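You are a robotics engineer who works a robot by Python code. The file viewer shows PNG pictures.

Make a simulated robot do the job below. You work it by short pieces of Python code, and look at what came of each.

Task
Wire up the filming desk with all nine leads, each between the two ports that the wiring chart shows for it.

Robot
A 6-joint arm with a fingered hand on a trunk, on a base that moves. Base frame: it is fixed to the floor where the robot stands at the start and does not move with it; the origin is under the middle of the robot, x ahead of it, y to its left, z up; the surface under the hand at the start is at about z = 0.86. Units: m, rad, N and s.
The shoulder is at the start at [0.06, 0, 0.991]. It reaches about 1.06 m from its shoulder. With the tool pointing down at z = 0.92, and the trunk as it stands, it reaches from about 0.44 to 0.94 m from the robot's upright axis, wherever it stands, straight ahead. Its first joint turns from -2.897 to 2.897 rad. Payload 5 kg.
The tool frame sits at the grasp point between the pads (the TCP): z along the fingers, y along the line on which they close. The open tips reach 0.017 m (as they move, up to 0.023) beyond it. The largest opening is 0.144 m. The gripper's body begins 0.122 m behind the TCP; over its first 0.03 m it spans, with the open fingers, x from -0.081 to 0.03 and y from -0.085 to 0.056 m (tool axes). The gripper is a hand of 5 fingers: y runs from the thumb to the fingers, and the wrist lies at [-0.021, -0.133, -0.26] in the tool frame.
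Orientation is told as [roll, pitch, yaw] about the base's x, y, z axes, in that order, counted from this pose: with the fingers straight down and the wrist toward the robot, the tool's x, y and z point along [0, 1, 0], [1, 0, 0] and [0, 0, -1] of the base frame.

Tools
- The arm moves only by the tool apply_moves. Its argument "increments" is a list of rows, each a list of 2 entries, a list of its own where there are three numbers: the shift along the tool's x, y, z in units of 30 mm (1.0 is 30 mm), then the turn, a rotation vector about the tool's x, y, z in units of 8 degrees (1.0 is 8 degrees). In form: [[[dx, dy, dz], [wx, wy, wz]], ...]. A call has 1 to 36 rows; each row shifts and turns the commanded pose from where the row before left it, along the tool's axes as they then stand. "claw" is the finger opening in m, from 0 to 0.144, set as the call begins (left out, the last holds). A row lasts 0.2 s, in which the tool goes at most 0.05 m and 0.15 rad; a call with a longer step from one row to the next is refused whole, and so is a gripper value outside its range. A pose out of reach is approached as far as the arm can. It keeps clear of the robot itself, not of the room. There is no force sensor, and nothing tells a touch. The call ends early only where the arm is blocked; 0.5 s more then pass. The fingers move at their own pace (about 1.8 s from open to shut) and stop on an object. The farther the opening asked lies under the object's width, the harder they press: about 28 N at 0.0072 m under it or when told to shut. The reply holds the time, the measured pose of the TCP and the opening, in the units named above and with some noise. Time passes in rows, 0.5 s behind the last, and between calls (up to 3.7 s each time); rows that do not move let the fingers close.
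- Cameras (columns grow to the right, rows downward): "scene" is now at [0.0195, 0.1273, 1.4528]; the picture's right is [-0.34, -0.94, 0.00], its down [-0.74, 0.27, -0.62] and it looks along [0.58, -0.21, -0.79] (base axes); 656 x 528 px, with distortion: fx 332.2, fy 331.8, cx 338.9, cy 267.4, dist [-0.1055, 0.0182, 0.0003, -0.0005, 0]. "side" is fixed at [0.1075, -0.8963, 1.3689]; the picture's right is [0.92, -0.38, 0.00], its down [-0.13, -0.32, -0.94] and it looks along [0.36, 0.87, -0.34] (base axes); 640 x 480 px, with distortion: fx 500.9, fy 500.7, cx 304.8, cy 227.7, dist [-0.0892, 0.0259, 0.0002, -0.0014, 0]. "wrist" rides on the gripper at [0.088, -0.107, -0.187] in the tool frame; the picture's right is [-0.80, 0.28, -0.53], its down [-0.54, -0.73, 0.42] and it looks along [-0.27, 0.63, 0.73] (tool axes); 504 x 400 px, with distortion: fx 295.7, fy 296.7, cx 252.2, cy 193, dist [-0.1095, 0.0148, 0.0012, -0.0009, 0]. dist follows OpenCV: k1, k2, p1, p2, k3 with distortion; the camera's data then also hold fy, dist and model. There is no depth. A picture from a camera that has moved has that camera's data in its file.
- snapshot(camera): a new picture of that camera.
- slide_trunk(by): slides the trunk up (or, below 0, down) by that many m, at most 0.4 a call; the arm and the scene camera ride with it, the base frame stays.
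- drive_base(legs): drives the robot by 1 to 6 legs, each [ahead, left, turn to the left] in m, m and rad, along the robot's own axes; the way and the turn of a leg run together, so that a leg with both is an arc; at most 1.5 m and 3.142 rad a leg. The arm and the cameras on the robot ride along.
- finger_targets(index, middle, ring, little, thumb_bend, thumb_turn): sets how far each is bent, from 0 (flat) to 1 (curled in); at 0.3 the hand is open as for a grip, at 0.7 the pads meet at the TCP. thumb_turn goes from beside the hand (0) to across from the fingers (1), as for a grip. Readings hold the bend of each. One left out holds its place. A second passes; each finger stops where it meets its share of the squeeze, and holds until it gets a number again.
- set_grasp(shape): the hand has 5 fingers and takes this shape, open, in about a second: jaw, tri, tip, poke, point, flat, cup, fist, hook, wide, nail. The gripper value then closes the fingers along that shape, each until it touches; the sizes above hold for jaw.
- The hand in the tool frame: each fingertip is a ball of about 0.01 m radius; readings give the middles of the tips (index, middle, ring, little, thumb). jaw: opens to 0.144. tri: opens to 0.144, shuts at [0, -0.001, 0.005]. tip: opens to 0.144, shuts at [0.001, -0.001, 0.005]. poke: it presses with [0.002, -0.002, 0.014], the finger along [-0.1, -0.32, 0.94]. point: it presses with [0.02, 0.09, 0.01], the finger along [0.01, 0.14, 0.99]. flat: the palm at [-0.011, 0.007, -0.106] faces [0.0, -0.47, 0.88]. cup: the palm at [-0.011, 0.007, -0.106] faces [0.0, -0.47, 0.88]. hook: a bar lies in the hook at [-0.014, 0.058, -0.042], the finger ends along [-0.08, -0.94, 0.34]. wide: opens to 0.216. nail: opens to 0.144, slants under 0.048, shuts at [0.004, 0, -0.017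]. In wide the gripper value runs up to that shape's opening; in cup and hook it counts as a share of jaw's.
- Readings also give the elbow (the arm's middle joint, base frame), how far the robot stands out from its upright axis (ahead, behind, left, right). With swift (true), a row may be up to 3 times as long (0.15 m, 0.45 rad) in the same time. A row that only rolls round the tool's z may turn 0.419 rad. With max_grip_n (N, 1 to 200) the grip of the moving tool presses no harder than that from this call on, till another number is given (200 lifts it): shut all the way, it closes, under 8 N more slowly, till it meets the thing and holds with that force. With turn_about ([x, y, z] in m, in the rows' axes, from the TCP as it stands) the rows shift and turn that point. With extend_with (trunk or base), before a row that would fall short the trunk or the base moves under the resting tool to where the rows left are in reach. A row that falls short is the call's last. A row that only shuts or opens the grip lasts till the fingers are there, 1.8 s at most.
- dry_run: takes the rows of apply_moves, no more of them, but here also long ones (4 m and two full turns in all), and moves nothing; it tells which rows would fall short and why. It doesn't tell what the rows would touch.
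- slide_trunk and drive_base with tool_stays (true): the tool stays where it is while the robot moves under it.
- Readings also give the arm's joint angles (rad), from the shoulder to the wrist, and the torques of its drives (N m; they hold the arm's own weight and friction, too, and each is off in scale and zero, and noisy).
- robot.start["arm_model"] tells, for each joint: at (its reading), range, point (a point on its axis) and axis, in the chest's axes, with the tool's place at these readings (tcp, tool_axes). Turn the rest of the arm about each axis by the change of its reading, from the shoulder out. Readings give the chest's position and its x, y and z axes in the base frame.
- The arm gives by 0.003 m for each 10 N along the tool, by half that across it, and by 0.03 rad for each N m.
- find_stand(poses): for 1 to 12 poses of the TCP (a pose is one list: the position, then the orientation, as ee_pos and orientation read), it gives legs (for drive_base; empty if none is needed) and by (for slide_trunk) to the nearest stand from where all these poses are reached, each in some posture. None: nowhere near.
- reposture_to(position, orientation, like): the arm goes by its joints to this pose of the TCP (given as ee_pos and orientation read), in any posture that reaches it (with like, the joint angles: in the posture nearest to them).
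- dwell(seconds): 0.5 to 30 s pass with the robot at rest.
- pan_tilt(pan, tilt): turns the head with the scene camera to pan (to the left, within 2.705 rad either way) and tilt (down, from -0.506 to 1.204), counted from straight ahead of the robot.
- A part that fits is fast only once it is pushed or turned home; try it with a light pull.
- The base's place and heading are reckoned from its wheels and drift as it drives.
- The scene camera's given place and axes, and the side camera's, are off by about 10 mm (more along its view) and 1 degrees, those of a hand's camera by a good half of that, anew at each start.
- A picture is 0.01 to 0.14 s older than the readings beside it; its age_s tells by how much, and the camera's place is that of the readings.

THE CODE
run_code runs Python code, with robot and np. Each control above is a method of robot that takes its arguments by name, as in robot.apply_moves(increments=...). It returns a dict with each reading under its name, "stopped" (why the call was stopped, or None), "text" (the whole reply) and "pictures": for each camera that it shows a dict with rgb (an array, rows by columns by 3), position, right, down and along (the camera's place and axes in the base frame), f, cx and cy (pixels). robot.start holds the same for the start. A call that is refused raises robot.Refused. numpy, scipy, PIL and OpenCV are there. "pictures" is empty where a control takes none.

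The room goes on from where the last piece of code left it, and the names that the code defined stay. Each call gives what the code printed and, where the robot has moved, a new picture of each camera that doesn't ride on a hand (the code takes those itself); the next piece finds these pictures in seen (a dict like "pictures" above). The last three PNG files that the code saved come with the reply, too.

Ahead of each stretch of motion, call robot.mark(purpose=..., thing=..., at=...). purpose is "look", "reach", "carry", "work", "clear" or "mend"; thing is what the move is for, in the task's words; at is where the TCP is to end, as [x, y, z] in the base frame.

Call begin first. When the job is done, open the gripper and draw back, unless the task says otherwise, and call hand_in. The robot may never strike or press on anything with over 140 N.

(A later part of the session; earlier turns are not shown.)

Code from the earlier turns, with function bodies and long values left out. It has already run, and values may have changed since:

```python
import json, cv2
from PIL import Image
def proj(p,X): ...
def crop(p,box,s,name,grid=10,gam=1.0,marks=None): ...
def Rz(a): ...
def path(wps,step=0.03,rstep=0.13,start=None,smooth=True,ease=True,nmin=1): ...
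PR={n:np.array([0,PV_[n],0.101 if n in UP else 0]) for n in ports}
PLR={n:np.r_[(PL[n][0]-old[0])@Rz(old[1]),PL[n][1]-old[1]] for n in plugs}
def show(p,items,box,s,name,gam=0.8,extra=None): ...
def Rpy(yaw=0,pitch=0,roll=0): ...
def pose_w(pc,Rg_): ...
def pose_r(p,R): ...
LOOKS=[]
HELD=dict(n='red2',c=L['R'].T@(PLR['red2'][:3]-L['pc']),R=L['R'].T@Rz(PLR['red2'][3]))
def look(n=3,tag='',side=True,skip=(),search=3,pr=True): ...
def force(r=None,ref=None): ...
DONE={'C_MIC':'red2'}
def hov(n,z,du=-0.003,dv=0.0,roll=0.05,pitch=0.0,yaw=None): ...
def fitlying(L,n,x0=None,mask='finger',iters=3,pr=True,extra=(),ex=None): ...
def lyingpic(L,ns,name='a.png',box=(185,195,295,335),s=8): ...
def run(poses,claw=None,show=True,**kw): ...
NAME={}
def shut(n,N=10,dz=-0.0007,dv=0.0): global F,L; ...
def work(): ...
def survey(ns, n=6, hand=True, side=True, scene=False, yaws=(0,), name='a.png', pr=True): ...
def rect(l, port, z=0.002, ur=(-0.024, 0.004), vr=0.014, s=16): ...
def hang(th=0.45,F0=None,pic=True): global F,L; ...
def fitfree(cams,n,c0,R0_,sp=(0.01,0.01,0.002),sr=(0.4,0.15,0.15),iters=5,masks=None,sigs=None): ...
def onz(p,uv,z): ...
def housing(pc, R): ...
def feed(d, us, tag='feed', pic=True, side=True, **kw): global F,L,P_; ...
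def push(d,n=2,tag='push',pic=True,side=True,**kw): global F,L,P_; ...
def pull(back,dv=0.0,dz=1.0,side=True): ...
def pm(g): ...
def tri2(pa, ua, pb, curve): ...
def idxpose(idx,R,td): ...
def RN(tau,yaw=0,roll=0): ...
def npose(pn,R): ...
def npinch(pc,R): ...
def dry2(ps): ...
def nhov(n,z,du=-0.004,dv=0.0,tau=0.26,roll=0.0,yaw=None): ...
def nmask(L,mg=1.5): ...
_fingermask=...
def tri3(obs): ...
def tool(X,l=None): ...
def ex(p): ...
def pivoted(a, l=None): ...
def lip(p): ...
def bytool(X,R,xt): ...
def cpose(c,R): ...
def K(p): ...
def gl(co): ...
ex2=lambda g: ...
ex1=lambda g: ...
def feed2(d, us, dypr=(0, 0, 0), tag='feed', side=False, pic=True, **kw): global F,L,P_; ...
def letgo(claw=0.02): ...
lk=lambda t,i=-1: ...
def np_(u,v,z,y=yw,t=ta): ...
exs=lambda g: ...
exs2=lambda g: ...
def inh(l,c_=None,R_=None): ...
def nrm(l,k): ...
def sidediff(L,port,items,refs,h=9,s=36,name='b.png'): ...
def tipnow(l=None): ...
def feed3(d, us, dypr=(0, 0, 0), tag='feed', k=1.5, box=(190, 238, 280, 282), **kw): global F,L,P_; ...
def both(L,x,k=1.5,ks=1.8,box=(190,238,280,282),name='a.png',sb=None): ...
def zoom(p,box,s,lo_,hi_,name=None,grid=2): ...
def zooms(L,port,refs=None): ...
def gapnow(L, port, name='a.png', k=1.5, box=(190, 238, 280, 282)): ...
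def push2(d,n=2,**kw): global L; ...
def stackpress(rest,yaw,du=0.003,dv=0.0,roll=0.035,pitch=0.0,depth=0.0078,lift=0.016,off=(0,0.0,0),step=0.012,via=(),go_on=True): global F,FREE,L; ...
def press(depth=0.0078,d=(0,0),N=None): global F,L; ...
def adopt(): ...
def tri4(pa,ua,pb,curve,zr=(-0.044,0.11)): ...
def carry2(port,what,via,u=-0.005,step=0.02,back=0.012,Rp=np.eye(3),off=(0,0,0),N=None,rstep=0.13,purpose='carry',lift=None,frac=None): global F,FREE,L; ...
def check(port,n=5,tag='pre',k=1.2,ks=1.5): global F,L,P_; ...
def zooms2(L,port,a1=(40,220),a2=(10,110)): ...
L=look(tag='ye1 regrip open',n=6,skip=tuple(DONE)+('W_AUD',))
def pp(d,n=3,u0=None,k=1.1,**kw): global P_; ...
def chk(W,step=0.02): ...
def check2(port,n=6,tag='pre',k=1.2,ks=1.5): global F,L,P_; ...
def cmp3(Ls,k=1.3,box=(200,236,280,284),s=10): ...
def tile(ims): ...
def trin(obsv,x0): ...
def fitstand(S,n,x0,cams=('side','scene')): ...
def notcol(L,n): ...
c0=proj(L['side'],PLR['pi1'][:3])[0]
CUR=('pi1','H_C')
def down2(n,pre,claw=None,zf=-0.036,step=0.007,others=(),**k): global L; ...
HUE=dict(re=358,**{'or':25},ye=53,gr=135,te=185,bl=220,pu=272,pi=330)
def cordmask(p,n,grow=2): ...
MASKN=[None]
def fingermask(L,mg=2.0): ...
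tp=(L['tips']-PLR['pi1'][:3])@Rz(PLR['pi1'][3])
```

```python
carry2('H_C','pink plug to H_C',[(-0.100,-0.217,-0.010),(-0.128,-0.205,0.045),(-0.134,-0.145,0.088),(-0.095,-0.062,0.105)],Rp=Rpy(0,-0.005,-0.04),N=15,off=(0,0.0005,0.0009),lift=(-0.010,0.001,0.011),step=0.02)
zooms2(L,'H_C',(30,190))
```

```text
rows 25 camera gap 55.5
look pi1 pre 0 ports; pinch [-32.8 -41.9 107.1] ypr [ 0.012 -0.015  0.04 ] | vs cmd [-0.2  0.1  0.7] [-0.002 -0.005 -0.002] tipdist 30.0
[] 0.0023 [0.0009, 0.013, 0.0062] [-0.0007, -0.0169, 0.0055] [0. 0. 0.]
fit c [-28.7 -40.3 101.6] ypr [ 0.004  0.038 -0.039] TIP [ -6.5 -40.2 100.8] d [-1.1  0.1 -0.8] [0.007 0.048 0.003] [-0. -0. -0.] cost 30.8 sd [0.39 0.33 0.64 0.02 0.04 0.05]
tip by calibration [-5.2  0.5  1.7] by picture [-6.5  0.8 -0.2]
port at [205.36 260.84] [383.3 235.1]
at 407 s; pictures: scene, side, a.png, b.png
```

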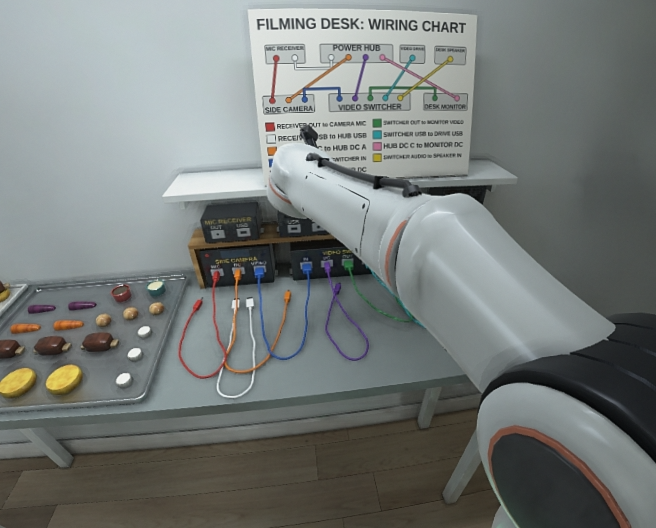

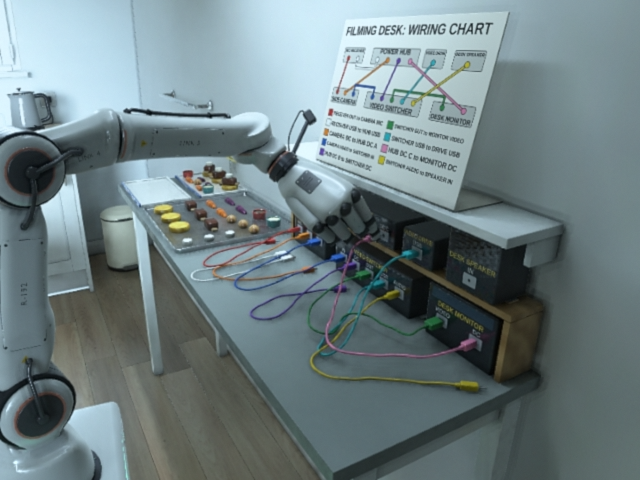

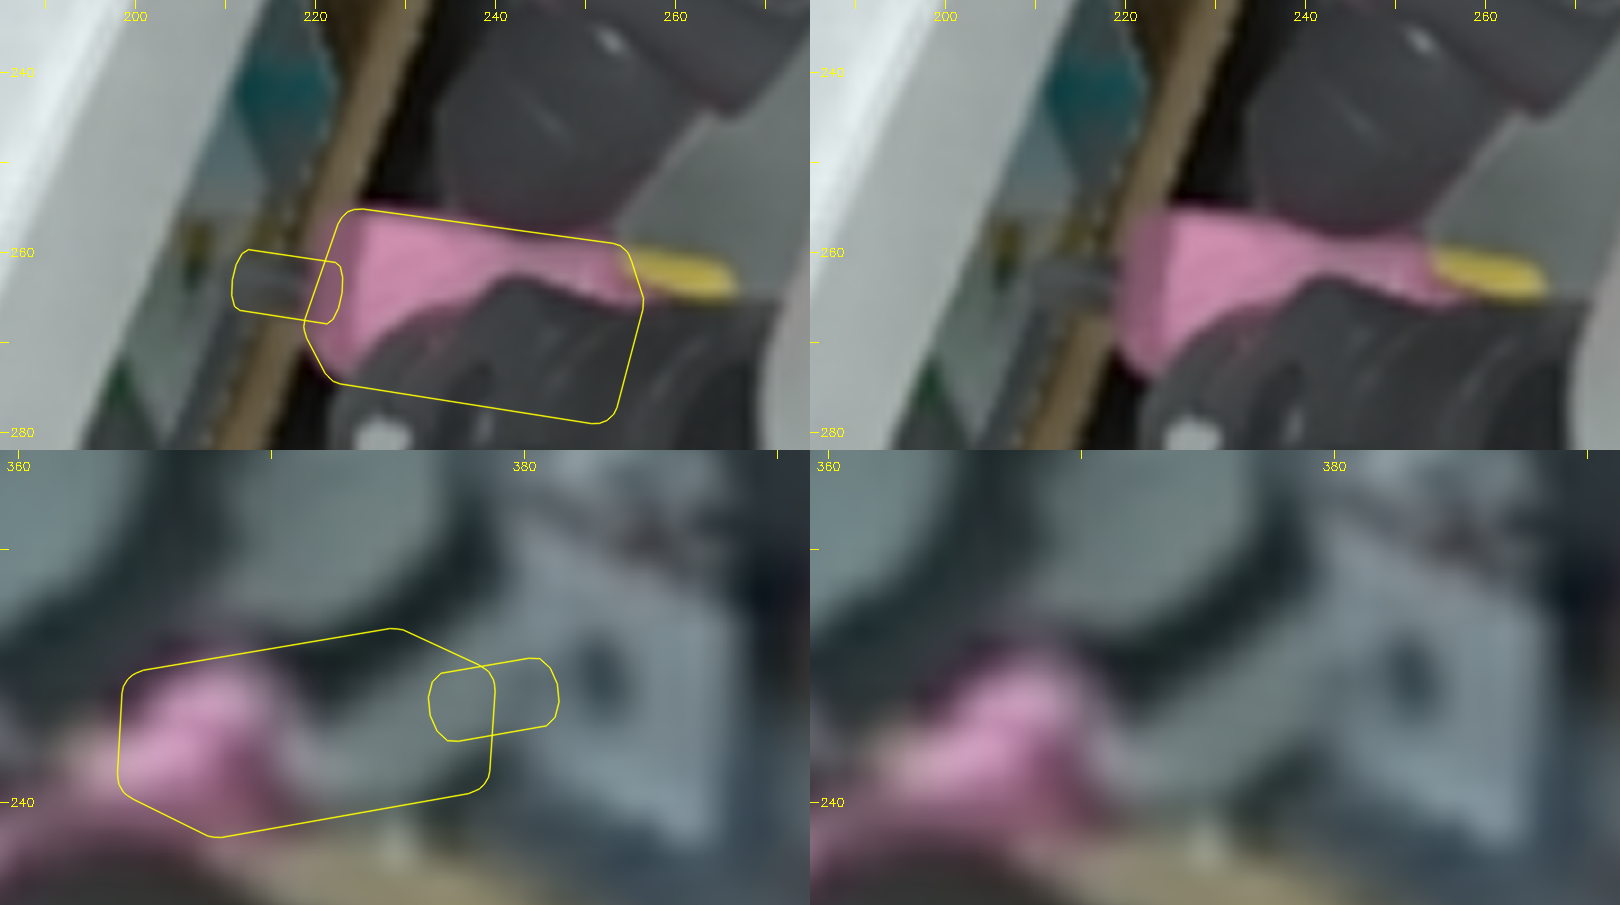

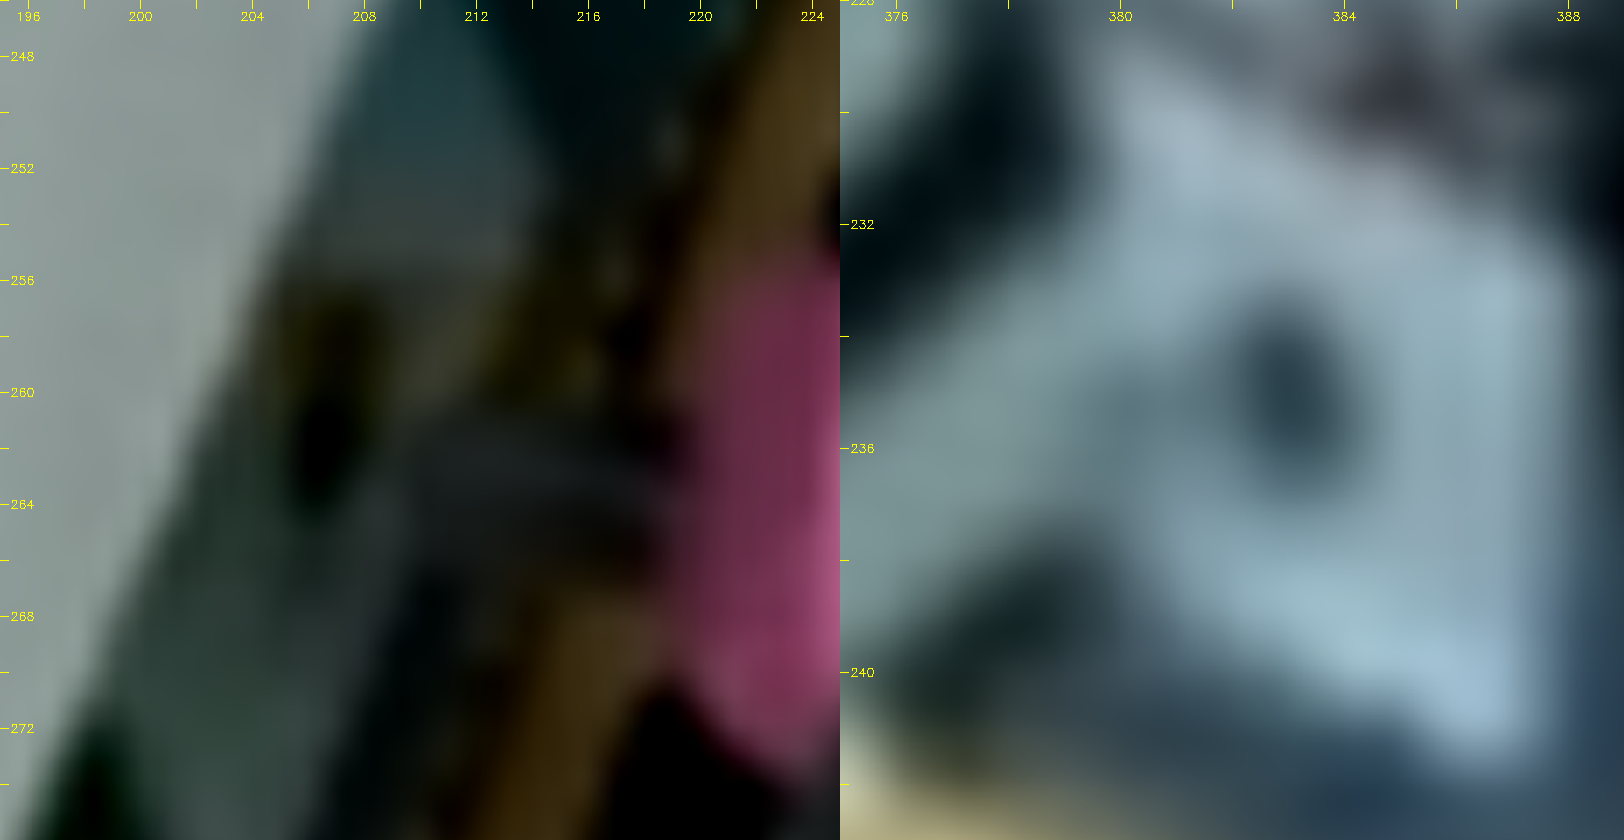

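```python
def zooms3(L,port,a1=(15,110),a2=(10,110),n=0):
    if n: L=look(tag=CUR[0]+' zoom',n=n,skip=tuple(DONE)+(port,),pr=False)
    zooms2(L,port,a1,a2)
for cam in('cam','side'):
    p0=proj(L[cam],PR['H_C'])[0];print(cam,[(proj(L[cam],PR['H_C']+d)[0]-p0).round(3).tolist() for d in np.eye(3)*0.001])
feed3((-2.2,0.4),(1.2,3.0),dypr=(-0.03,-0.03,0),k=1.6)
zooms3(L,'H_C',n=12)
```

```text
cam [[-1.1, -0.195], [-0.421, 1.029], [-0.288, -0.645]]
side [[0.402, -0.087], [-0.306, -0.16], [0.029, -0.469]]
look pi1 feed 0 ports; pinch [-29.4 -44.1 106.4] ypr [-0.012 -0.042  0.04 ] | vs cmd [ 0.3 -0.7  0.4] [ 0.005 -0.001 -0.001] tipdist 29.3
[] force [-0.4  0.5  0. ] cmd [-29.7 -43.3 106. ]
tip [-1.7 -2.3  1.8] [-0.025 -0.037 -0.041]
port at [208.22 264.61] [383.3 235.1]
at 408 s; pictures: scene, side, a.png, b.png
```

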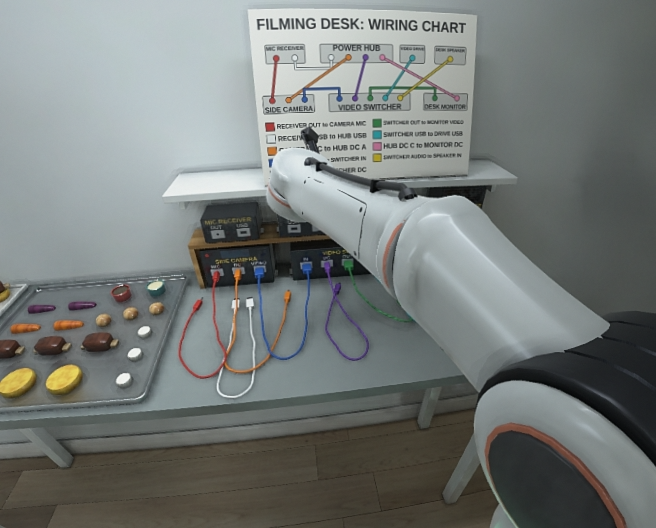

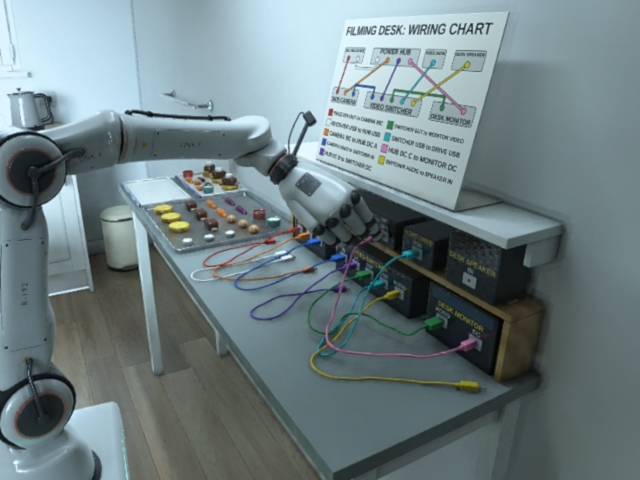

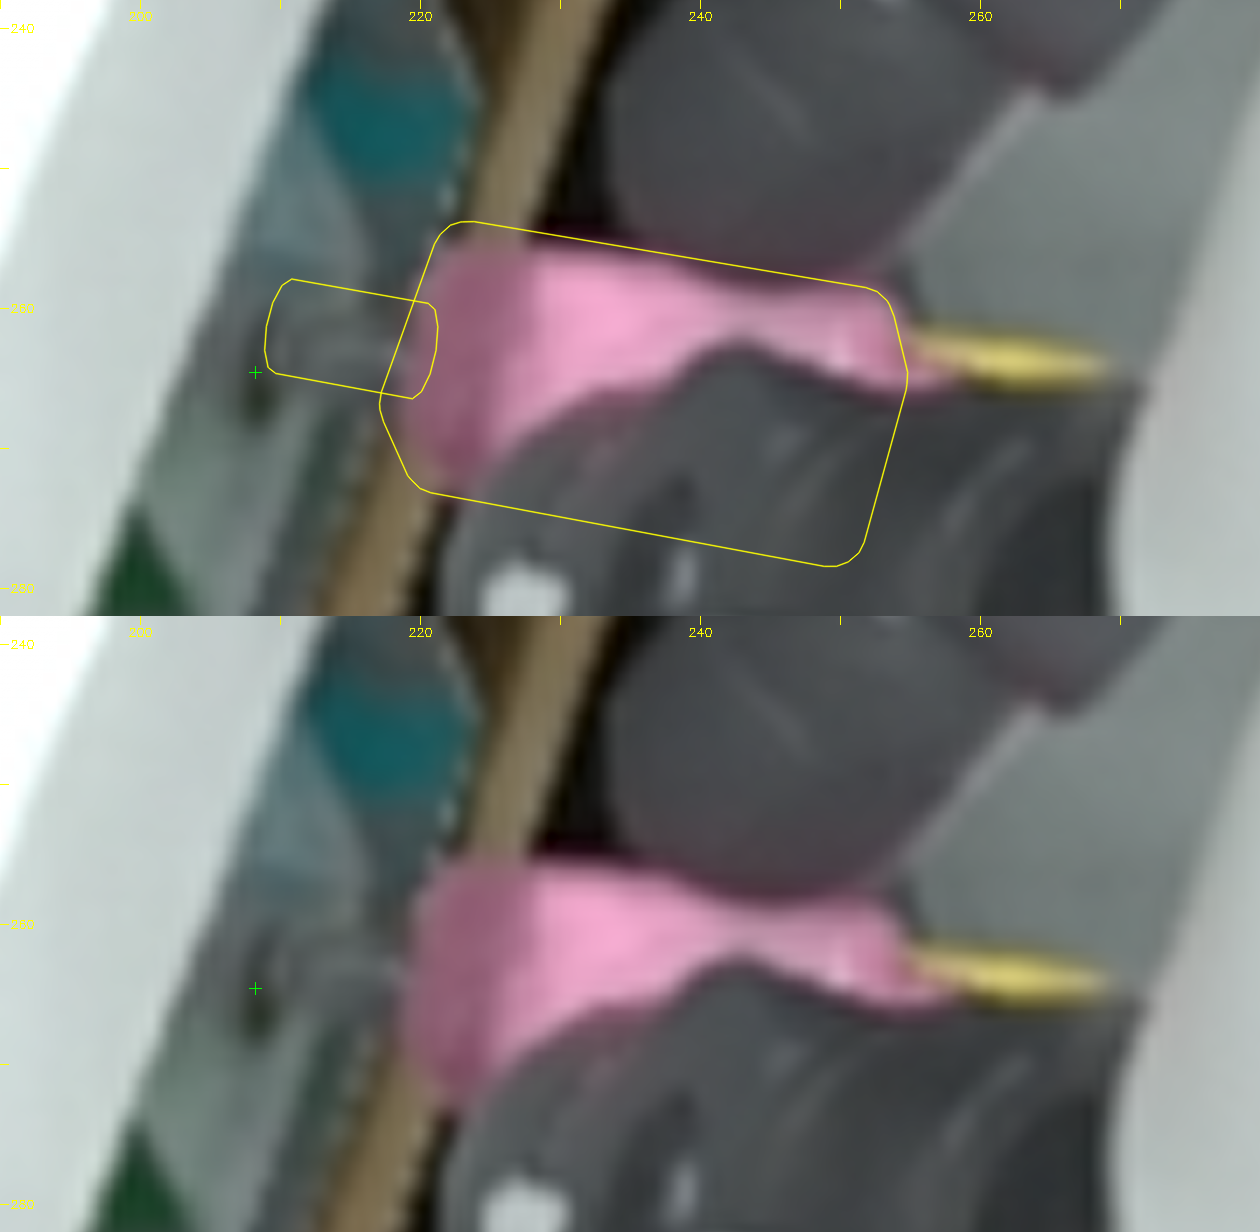

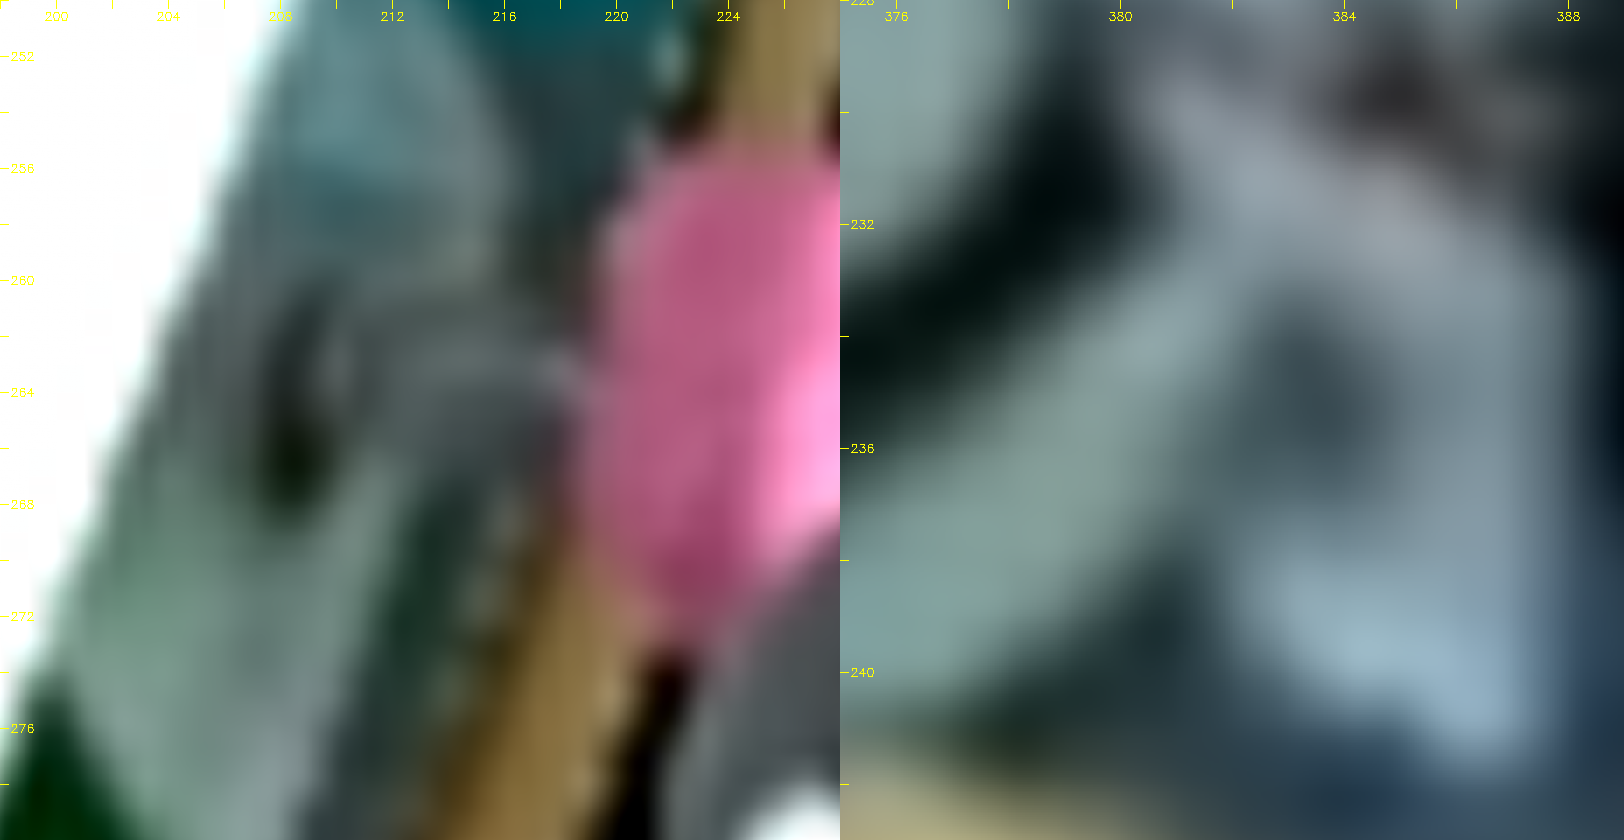

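```python
work()
feed3((1.1,0.0),(0.4,2.2,4.2),k=1.6)
zooms3(L,'H_C',n=10)
```

```text
look pi1 feed 0 ports; pinch [-25.4 -43.7 105.3] ypr [-0.012 -0.041  0.04 ] | vs cmd [ 0.1 -1.5 -0.7] [ 0.004 -0.001 -0.001] tipdist 18.7
[] force [-0.6  0.4  0.6] cmd [-25.5 -42.2 106. ]
tip [ 2.3 -2.   0.6] [-0.025 -0.036 -0.041]
port at [212.48 264.12] [383.3 235.1]
at 409 s; pictures: scene, side, a.png, b.png
```

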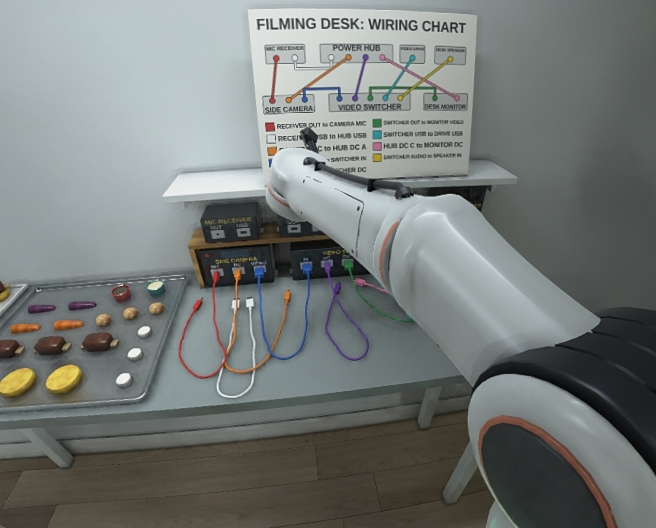

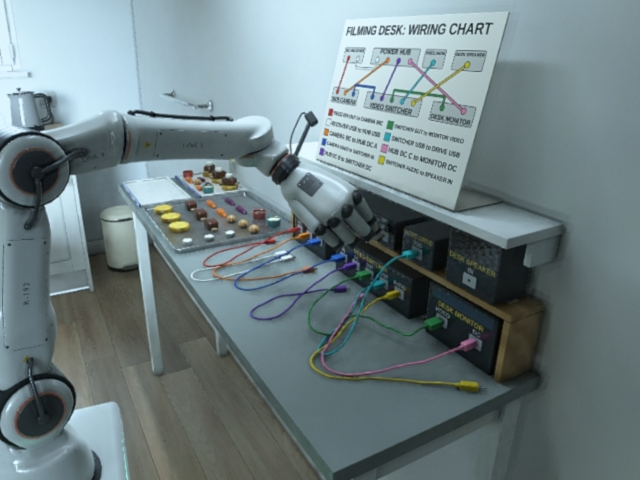

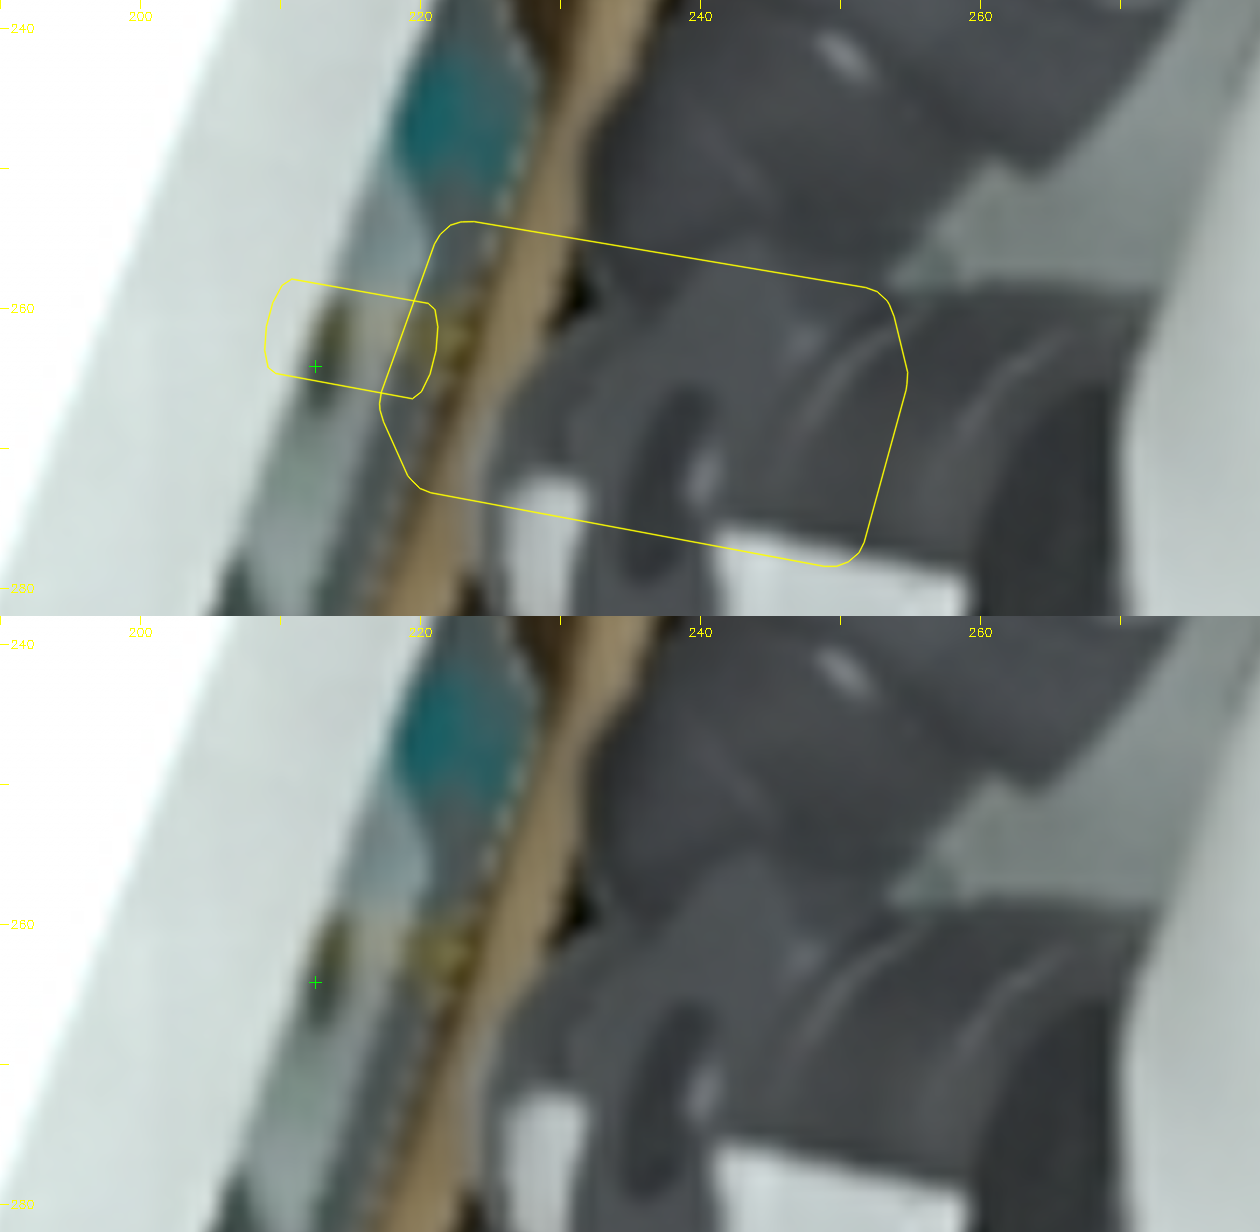

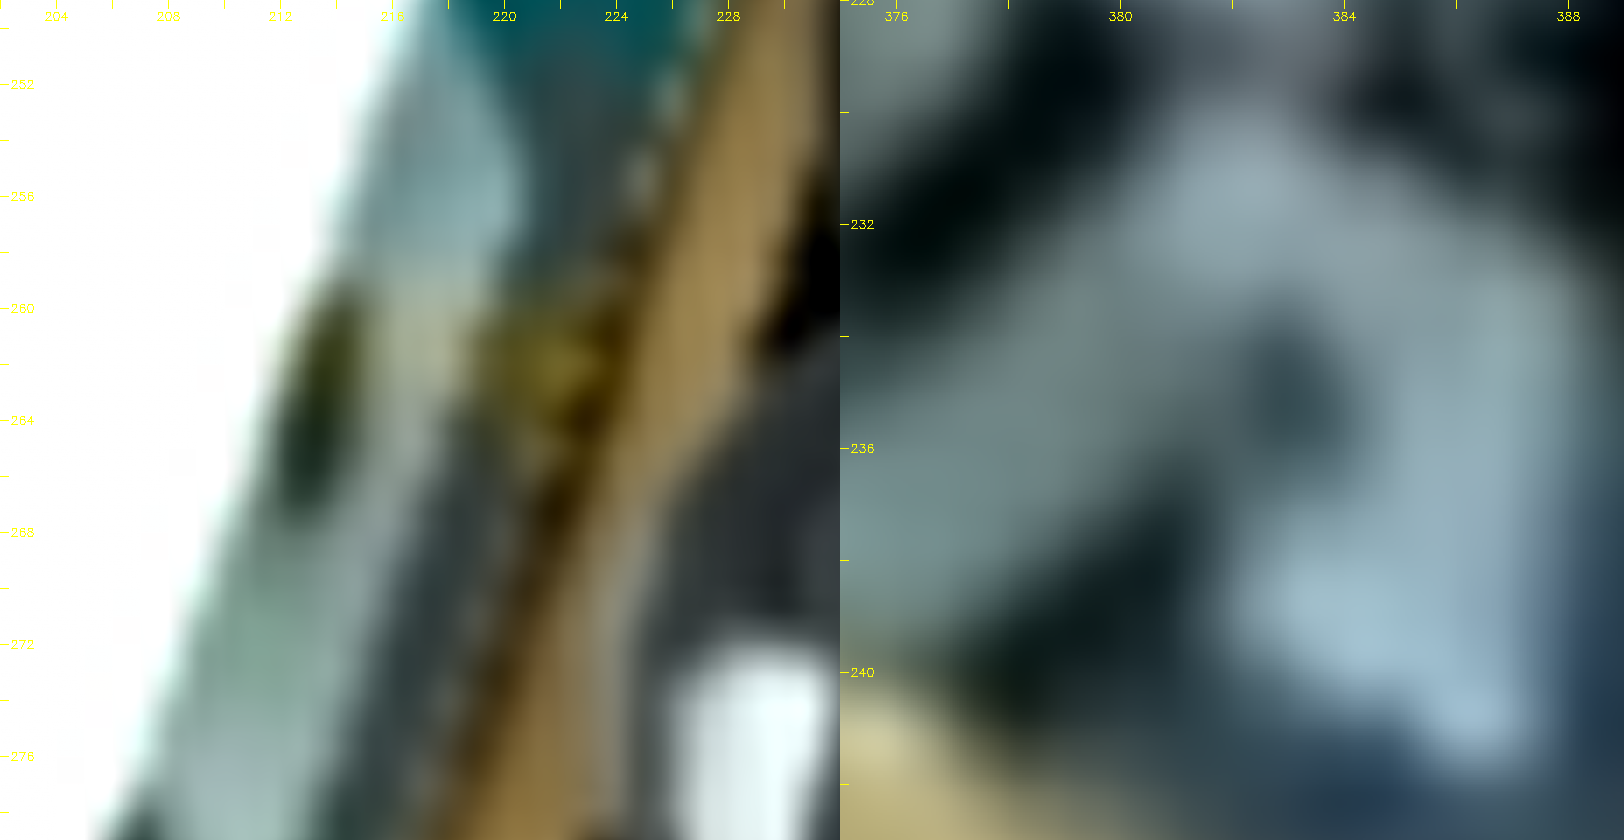

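```python
HELD.clear()
S=survey((),n=8,scene=True)
crop(S['scene'],(310,245,420,340),12,'a.png',gam=0.9)
crop(S['side'],(290,240,500,410),7,'b.png',gam=0.75)
crop(S['cam'],(200,100,420,330),5,'c.png',gam=0.75);
```

```text
at 409 s; pictures: a.png, b.png, c.png
```

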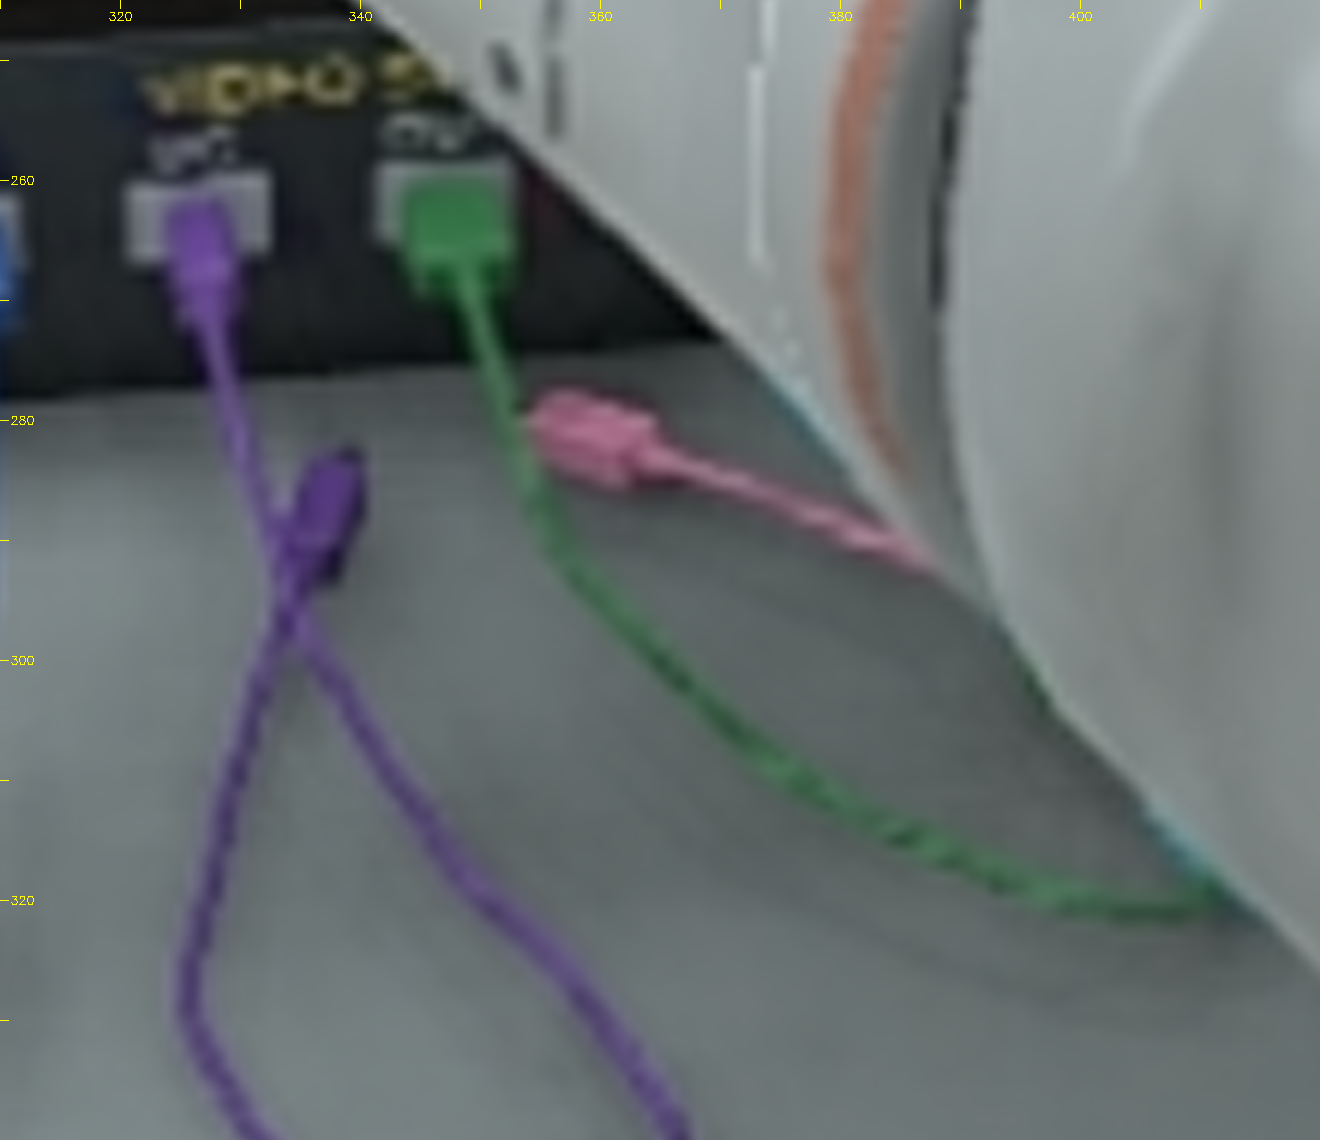

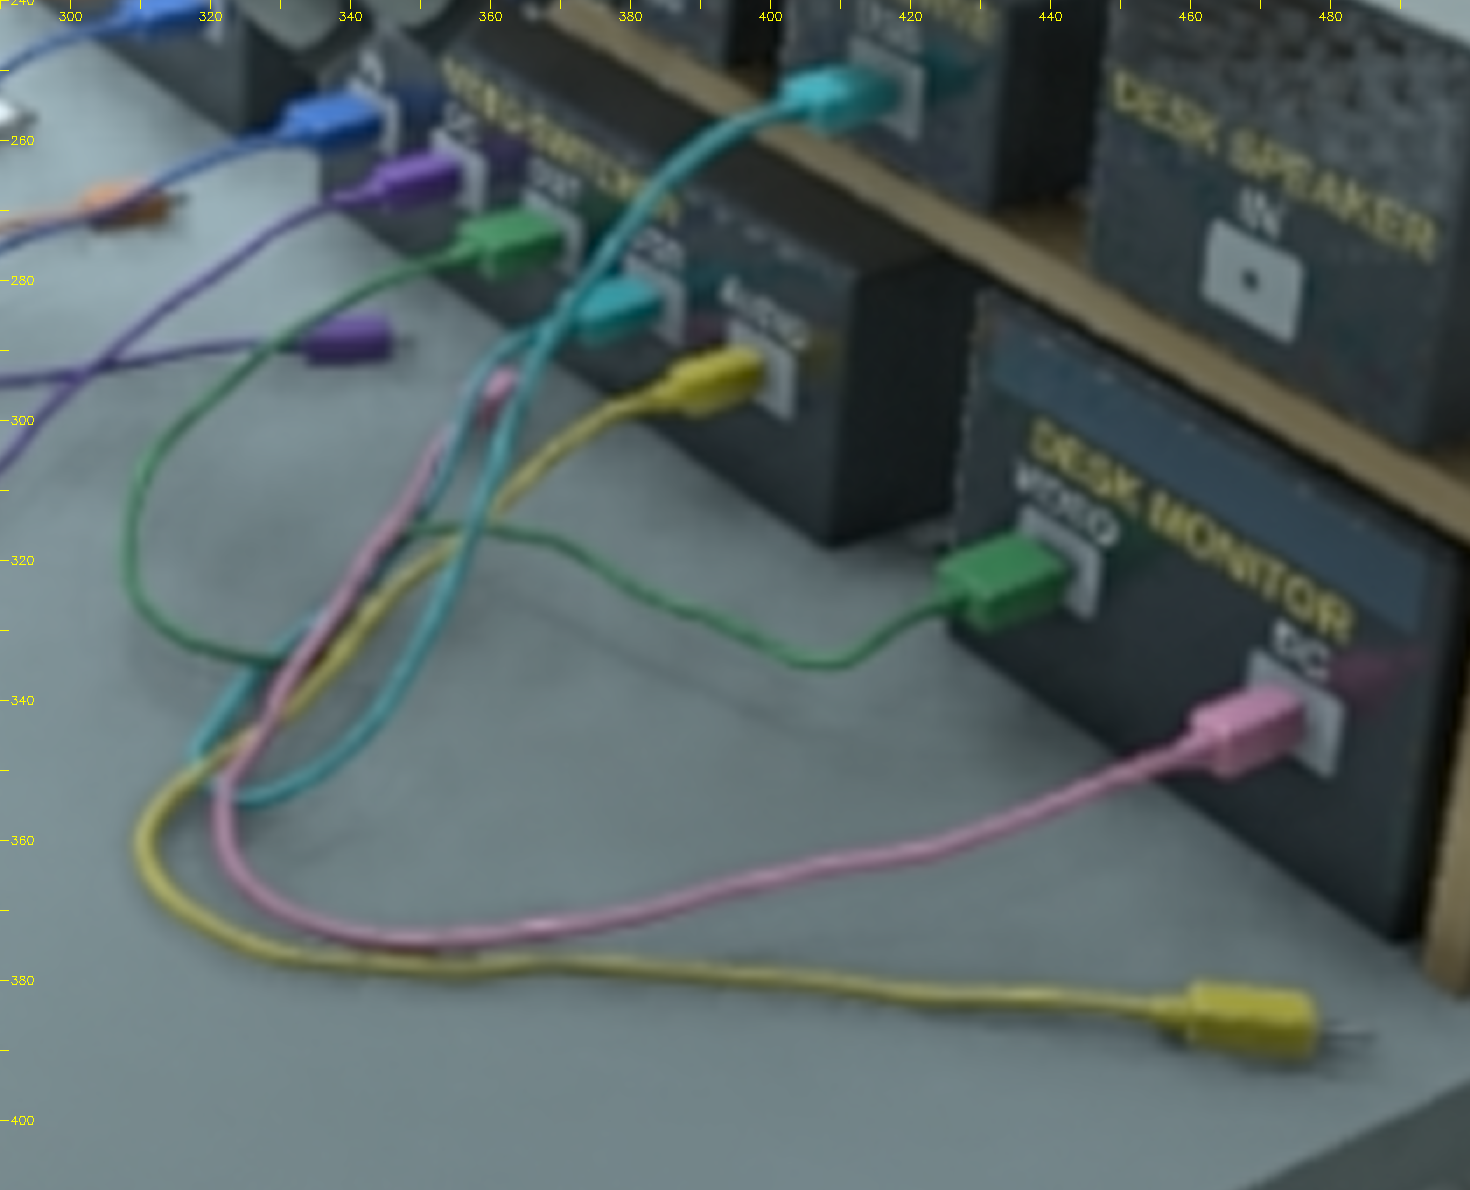

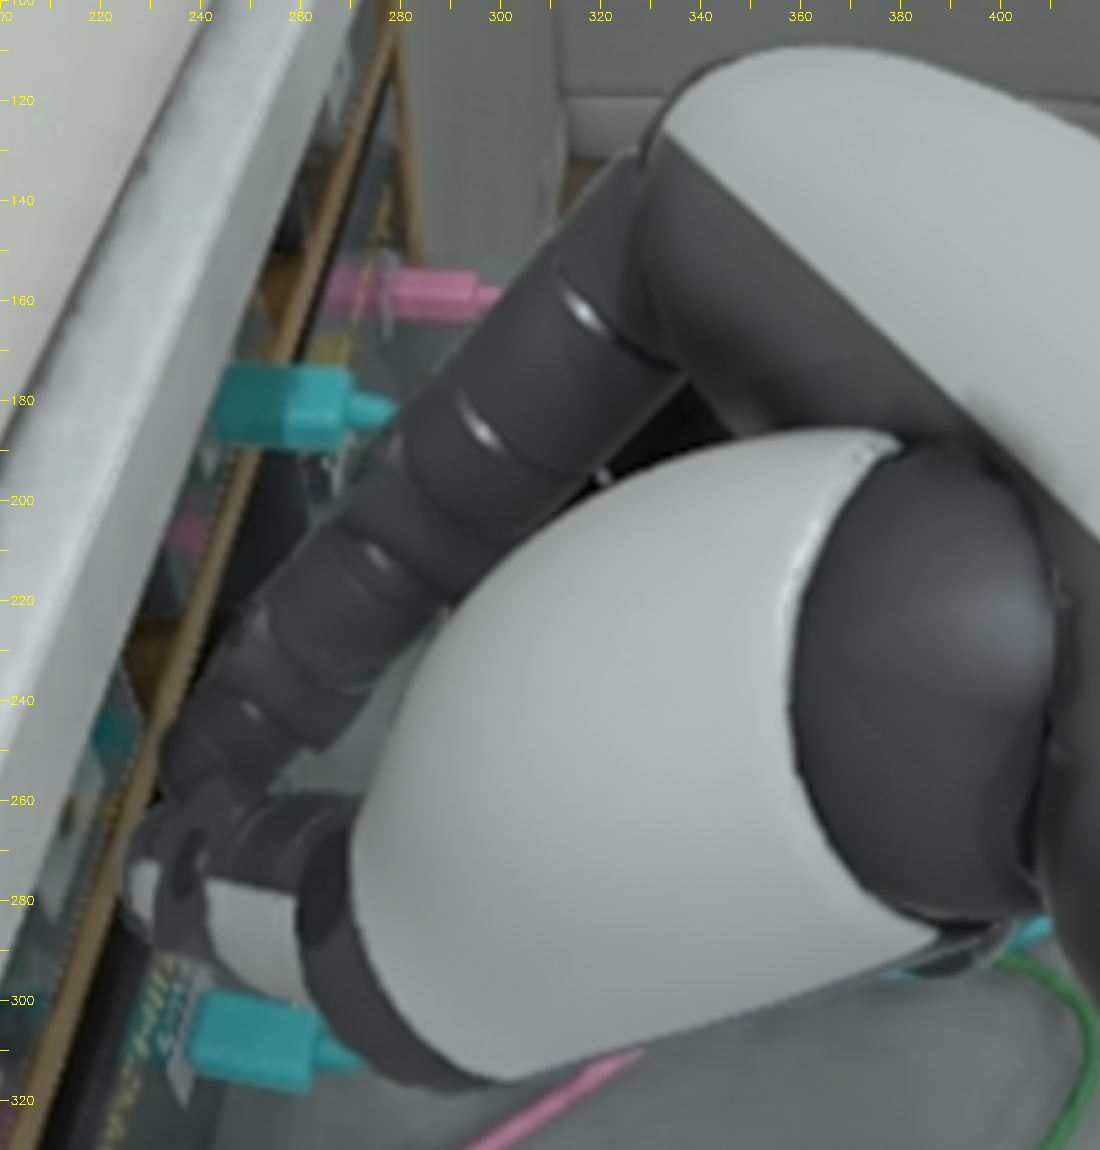

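```python
print([(onz(S['scene'],np.array(p,float),z)*1000).round(0) for p in((354,280),(359,282),(364,283)) for z in(-0.038,-0.03)])
c,R_=fitfree([S['scene'],S['side']],'pi1',onz(S['scene'],np.array((359,282.)),-0.035),Rpy(1.0,0.15,0),sp=(0.01,0.01,0.004),sr=(0.3,0.25,0.2),masks=[cordmask(S['scene'],'pi1',0),cordmask(S['side'],'pi1',0)],iters=6)
pinkS=[(360,297),(353,303),(347,315),(338,327),(330,338),(323,350),(322,361),(330,370),(350,374),(390,367),(440,355)]
for px in[(365,283),(370,285.5),(378,288.5),(386,291)]: print(px,tri4(S['scene'],px,S['side'],pinkS,zr=(-0.044,0.02)))
for px in[(300,328),(310,322),(325,312)]: print('wrist',px,tri4(S['cam'],px,S['side'],pinkS,zr=(-0.044,0.02)))
greenS=[(355,275),(340,282),(325,292),(312,305),(308,320),(315,331),(329,334.5),(340,325),(349,315),(370,318),(407,335),(424,326)]
for px in[(350,273),(353,283),(357,291),(365,300),(375,309),(390,317),(405,320.5)]: print('green',px,tri4(S['scene'],px,S['side'],greenS[:8],zr=(-0.044,0.02)))
its=[(c,R_,'dc')]
Image.fromarray(np.hstack([show(S['scene'],its,(345,268,385,300),20,None,0.9),show(S['side'],its,(340,282,380,314),20,None,0.7)])).save('a.png')
print(np.sort([(l['tag']) for l in LOOKS[-6:]]))
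```

```text
[array([-26., -13., -38.]), array([-36., -11., -30.]), array([-36., -24., -38.]), array([-46., -22., -30.]), array([-41., -35., -38.]), array([-51., -33., -30.])]
pi1 c [-36.3 -26.1 -36.3] ypr [ 0.772  0.124 -0.138] sd [1.12 0.83 0.97 0.06 0.05 0.15] cost/n 1.7
(365, 283) ([-50.0, -35.0, -31.0], np.float64(0.1))
(370, 285.5) ([-64.0, -44.0, -29.0], np.float64(0.2))
(378, 288.5) ([-81.0, -59.0, -26.0], np.float64(0.1))
(386, 291) ([-96.0, -74.0, -23.0], np.float64(0.2))
wrist (300, 328) ([-67.0, -48.0, -27.0], np.float64(0.1))
wrist (310, 322) ([-77.0, -55.0, -25.0], np.float64(0.0))
wrist (325, 312) ([-92.0, -69.0, -26.0], np.float64(0.1))
green (350, 273) ([-49.0, 1.0, 1.0], np.float64(0.2))
green (353, 283) ([-79.0, -1.0, -5.0], np.float64(0.1))
green (357, 291) ([-102.0, -6.0, -11.0], np.float64(0.2))
green (365, 300) ([-130.0, -18.0, -14.0], np.float64(0.3))
green (375, 309) ([-158.0, -34.0, -17.0], np.float64(0.2))
green (390, 317) ([-180.0, -61.0, -24.0], np.float64(0.2))
green (405, 320.5) ([-180.0, -94.0, -38.0], np.float64(0.1))
['pi1 feed' 'pi1 feed' 'pi1 pre' 'pi1 zoom' 'pi1 zoom' 'survey']
at 409 s; pictures: a.png
```

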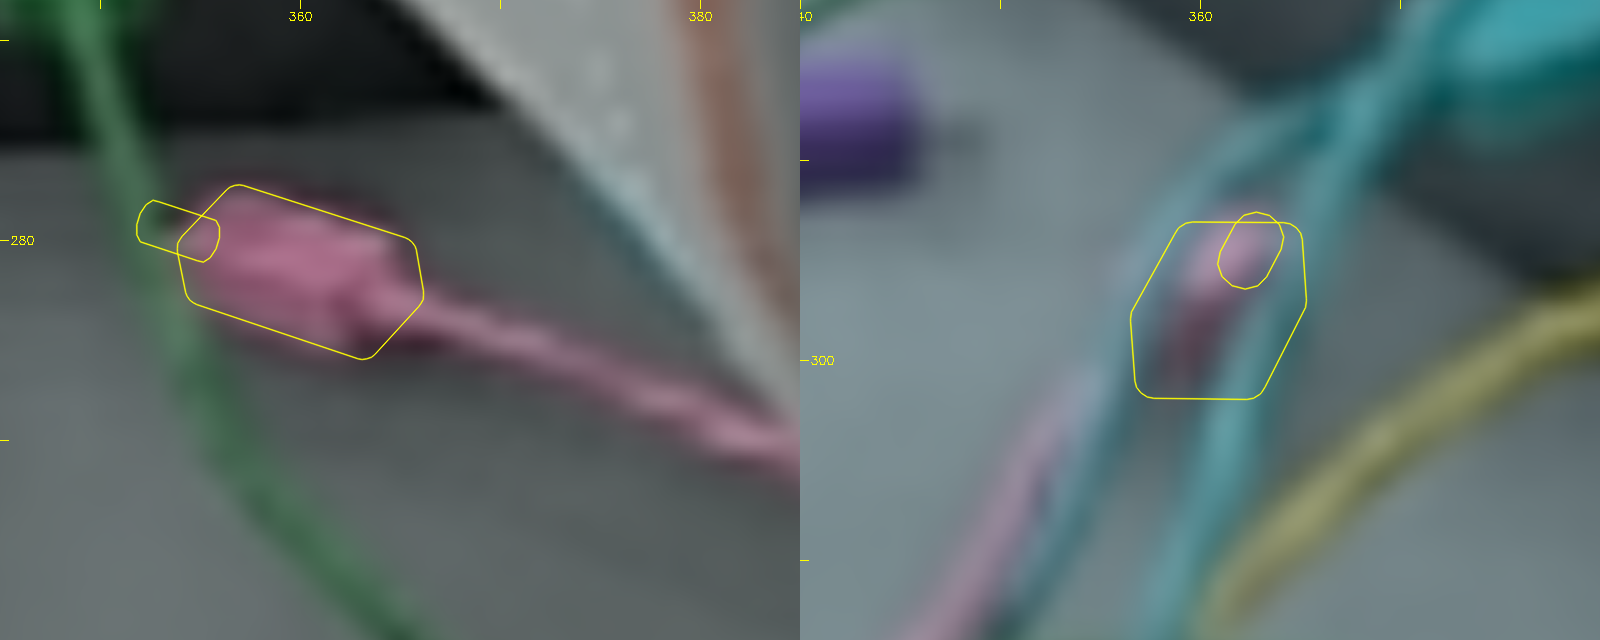

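```python
S0=[l for l in LOOKS if l['tag']=='survey' and 'scene' in l][-2]
crop(S0['scene'],(340,245,500,365),9,'a.png',gam=0.9)
crop(S0['side'],(295,270,400,375),10,'b.png',gam=0.75);
```

```text
at 409 s; pictures: a.png, b.png
```

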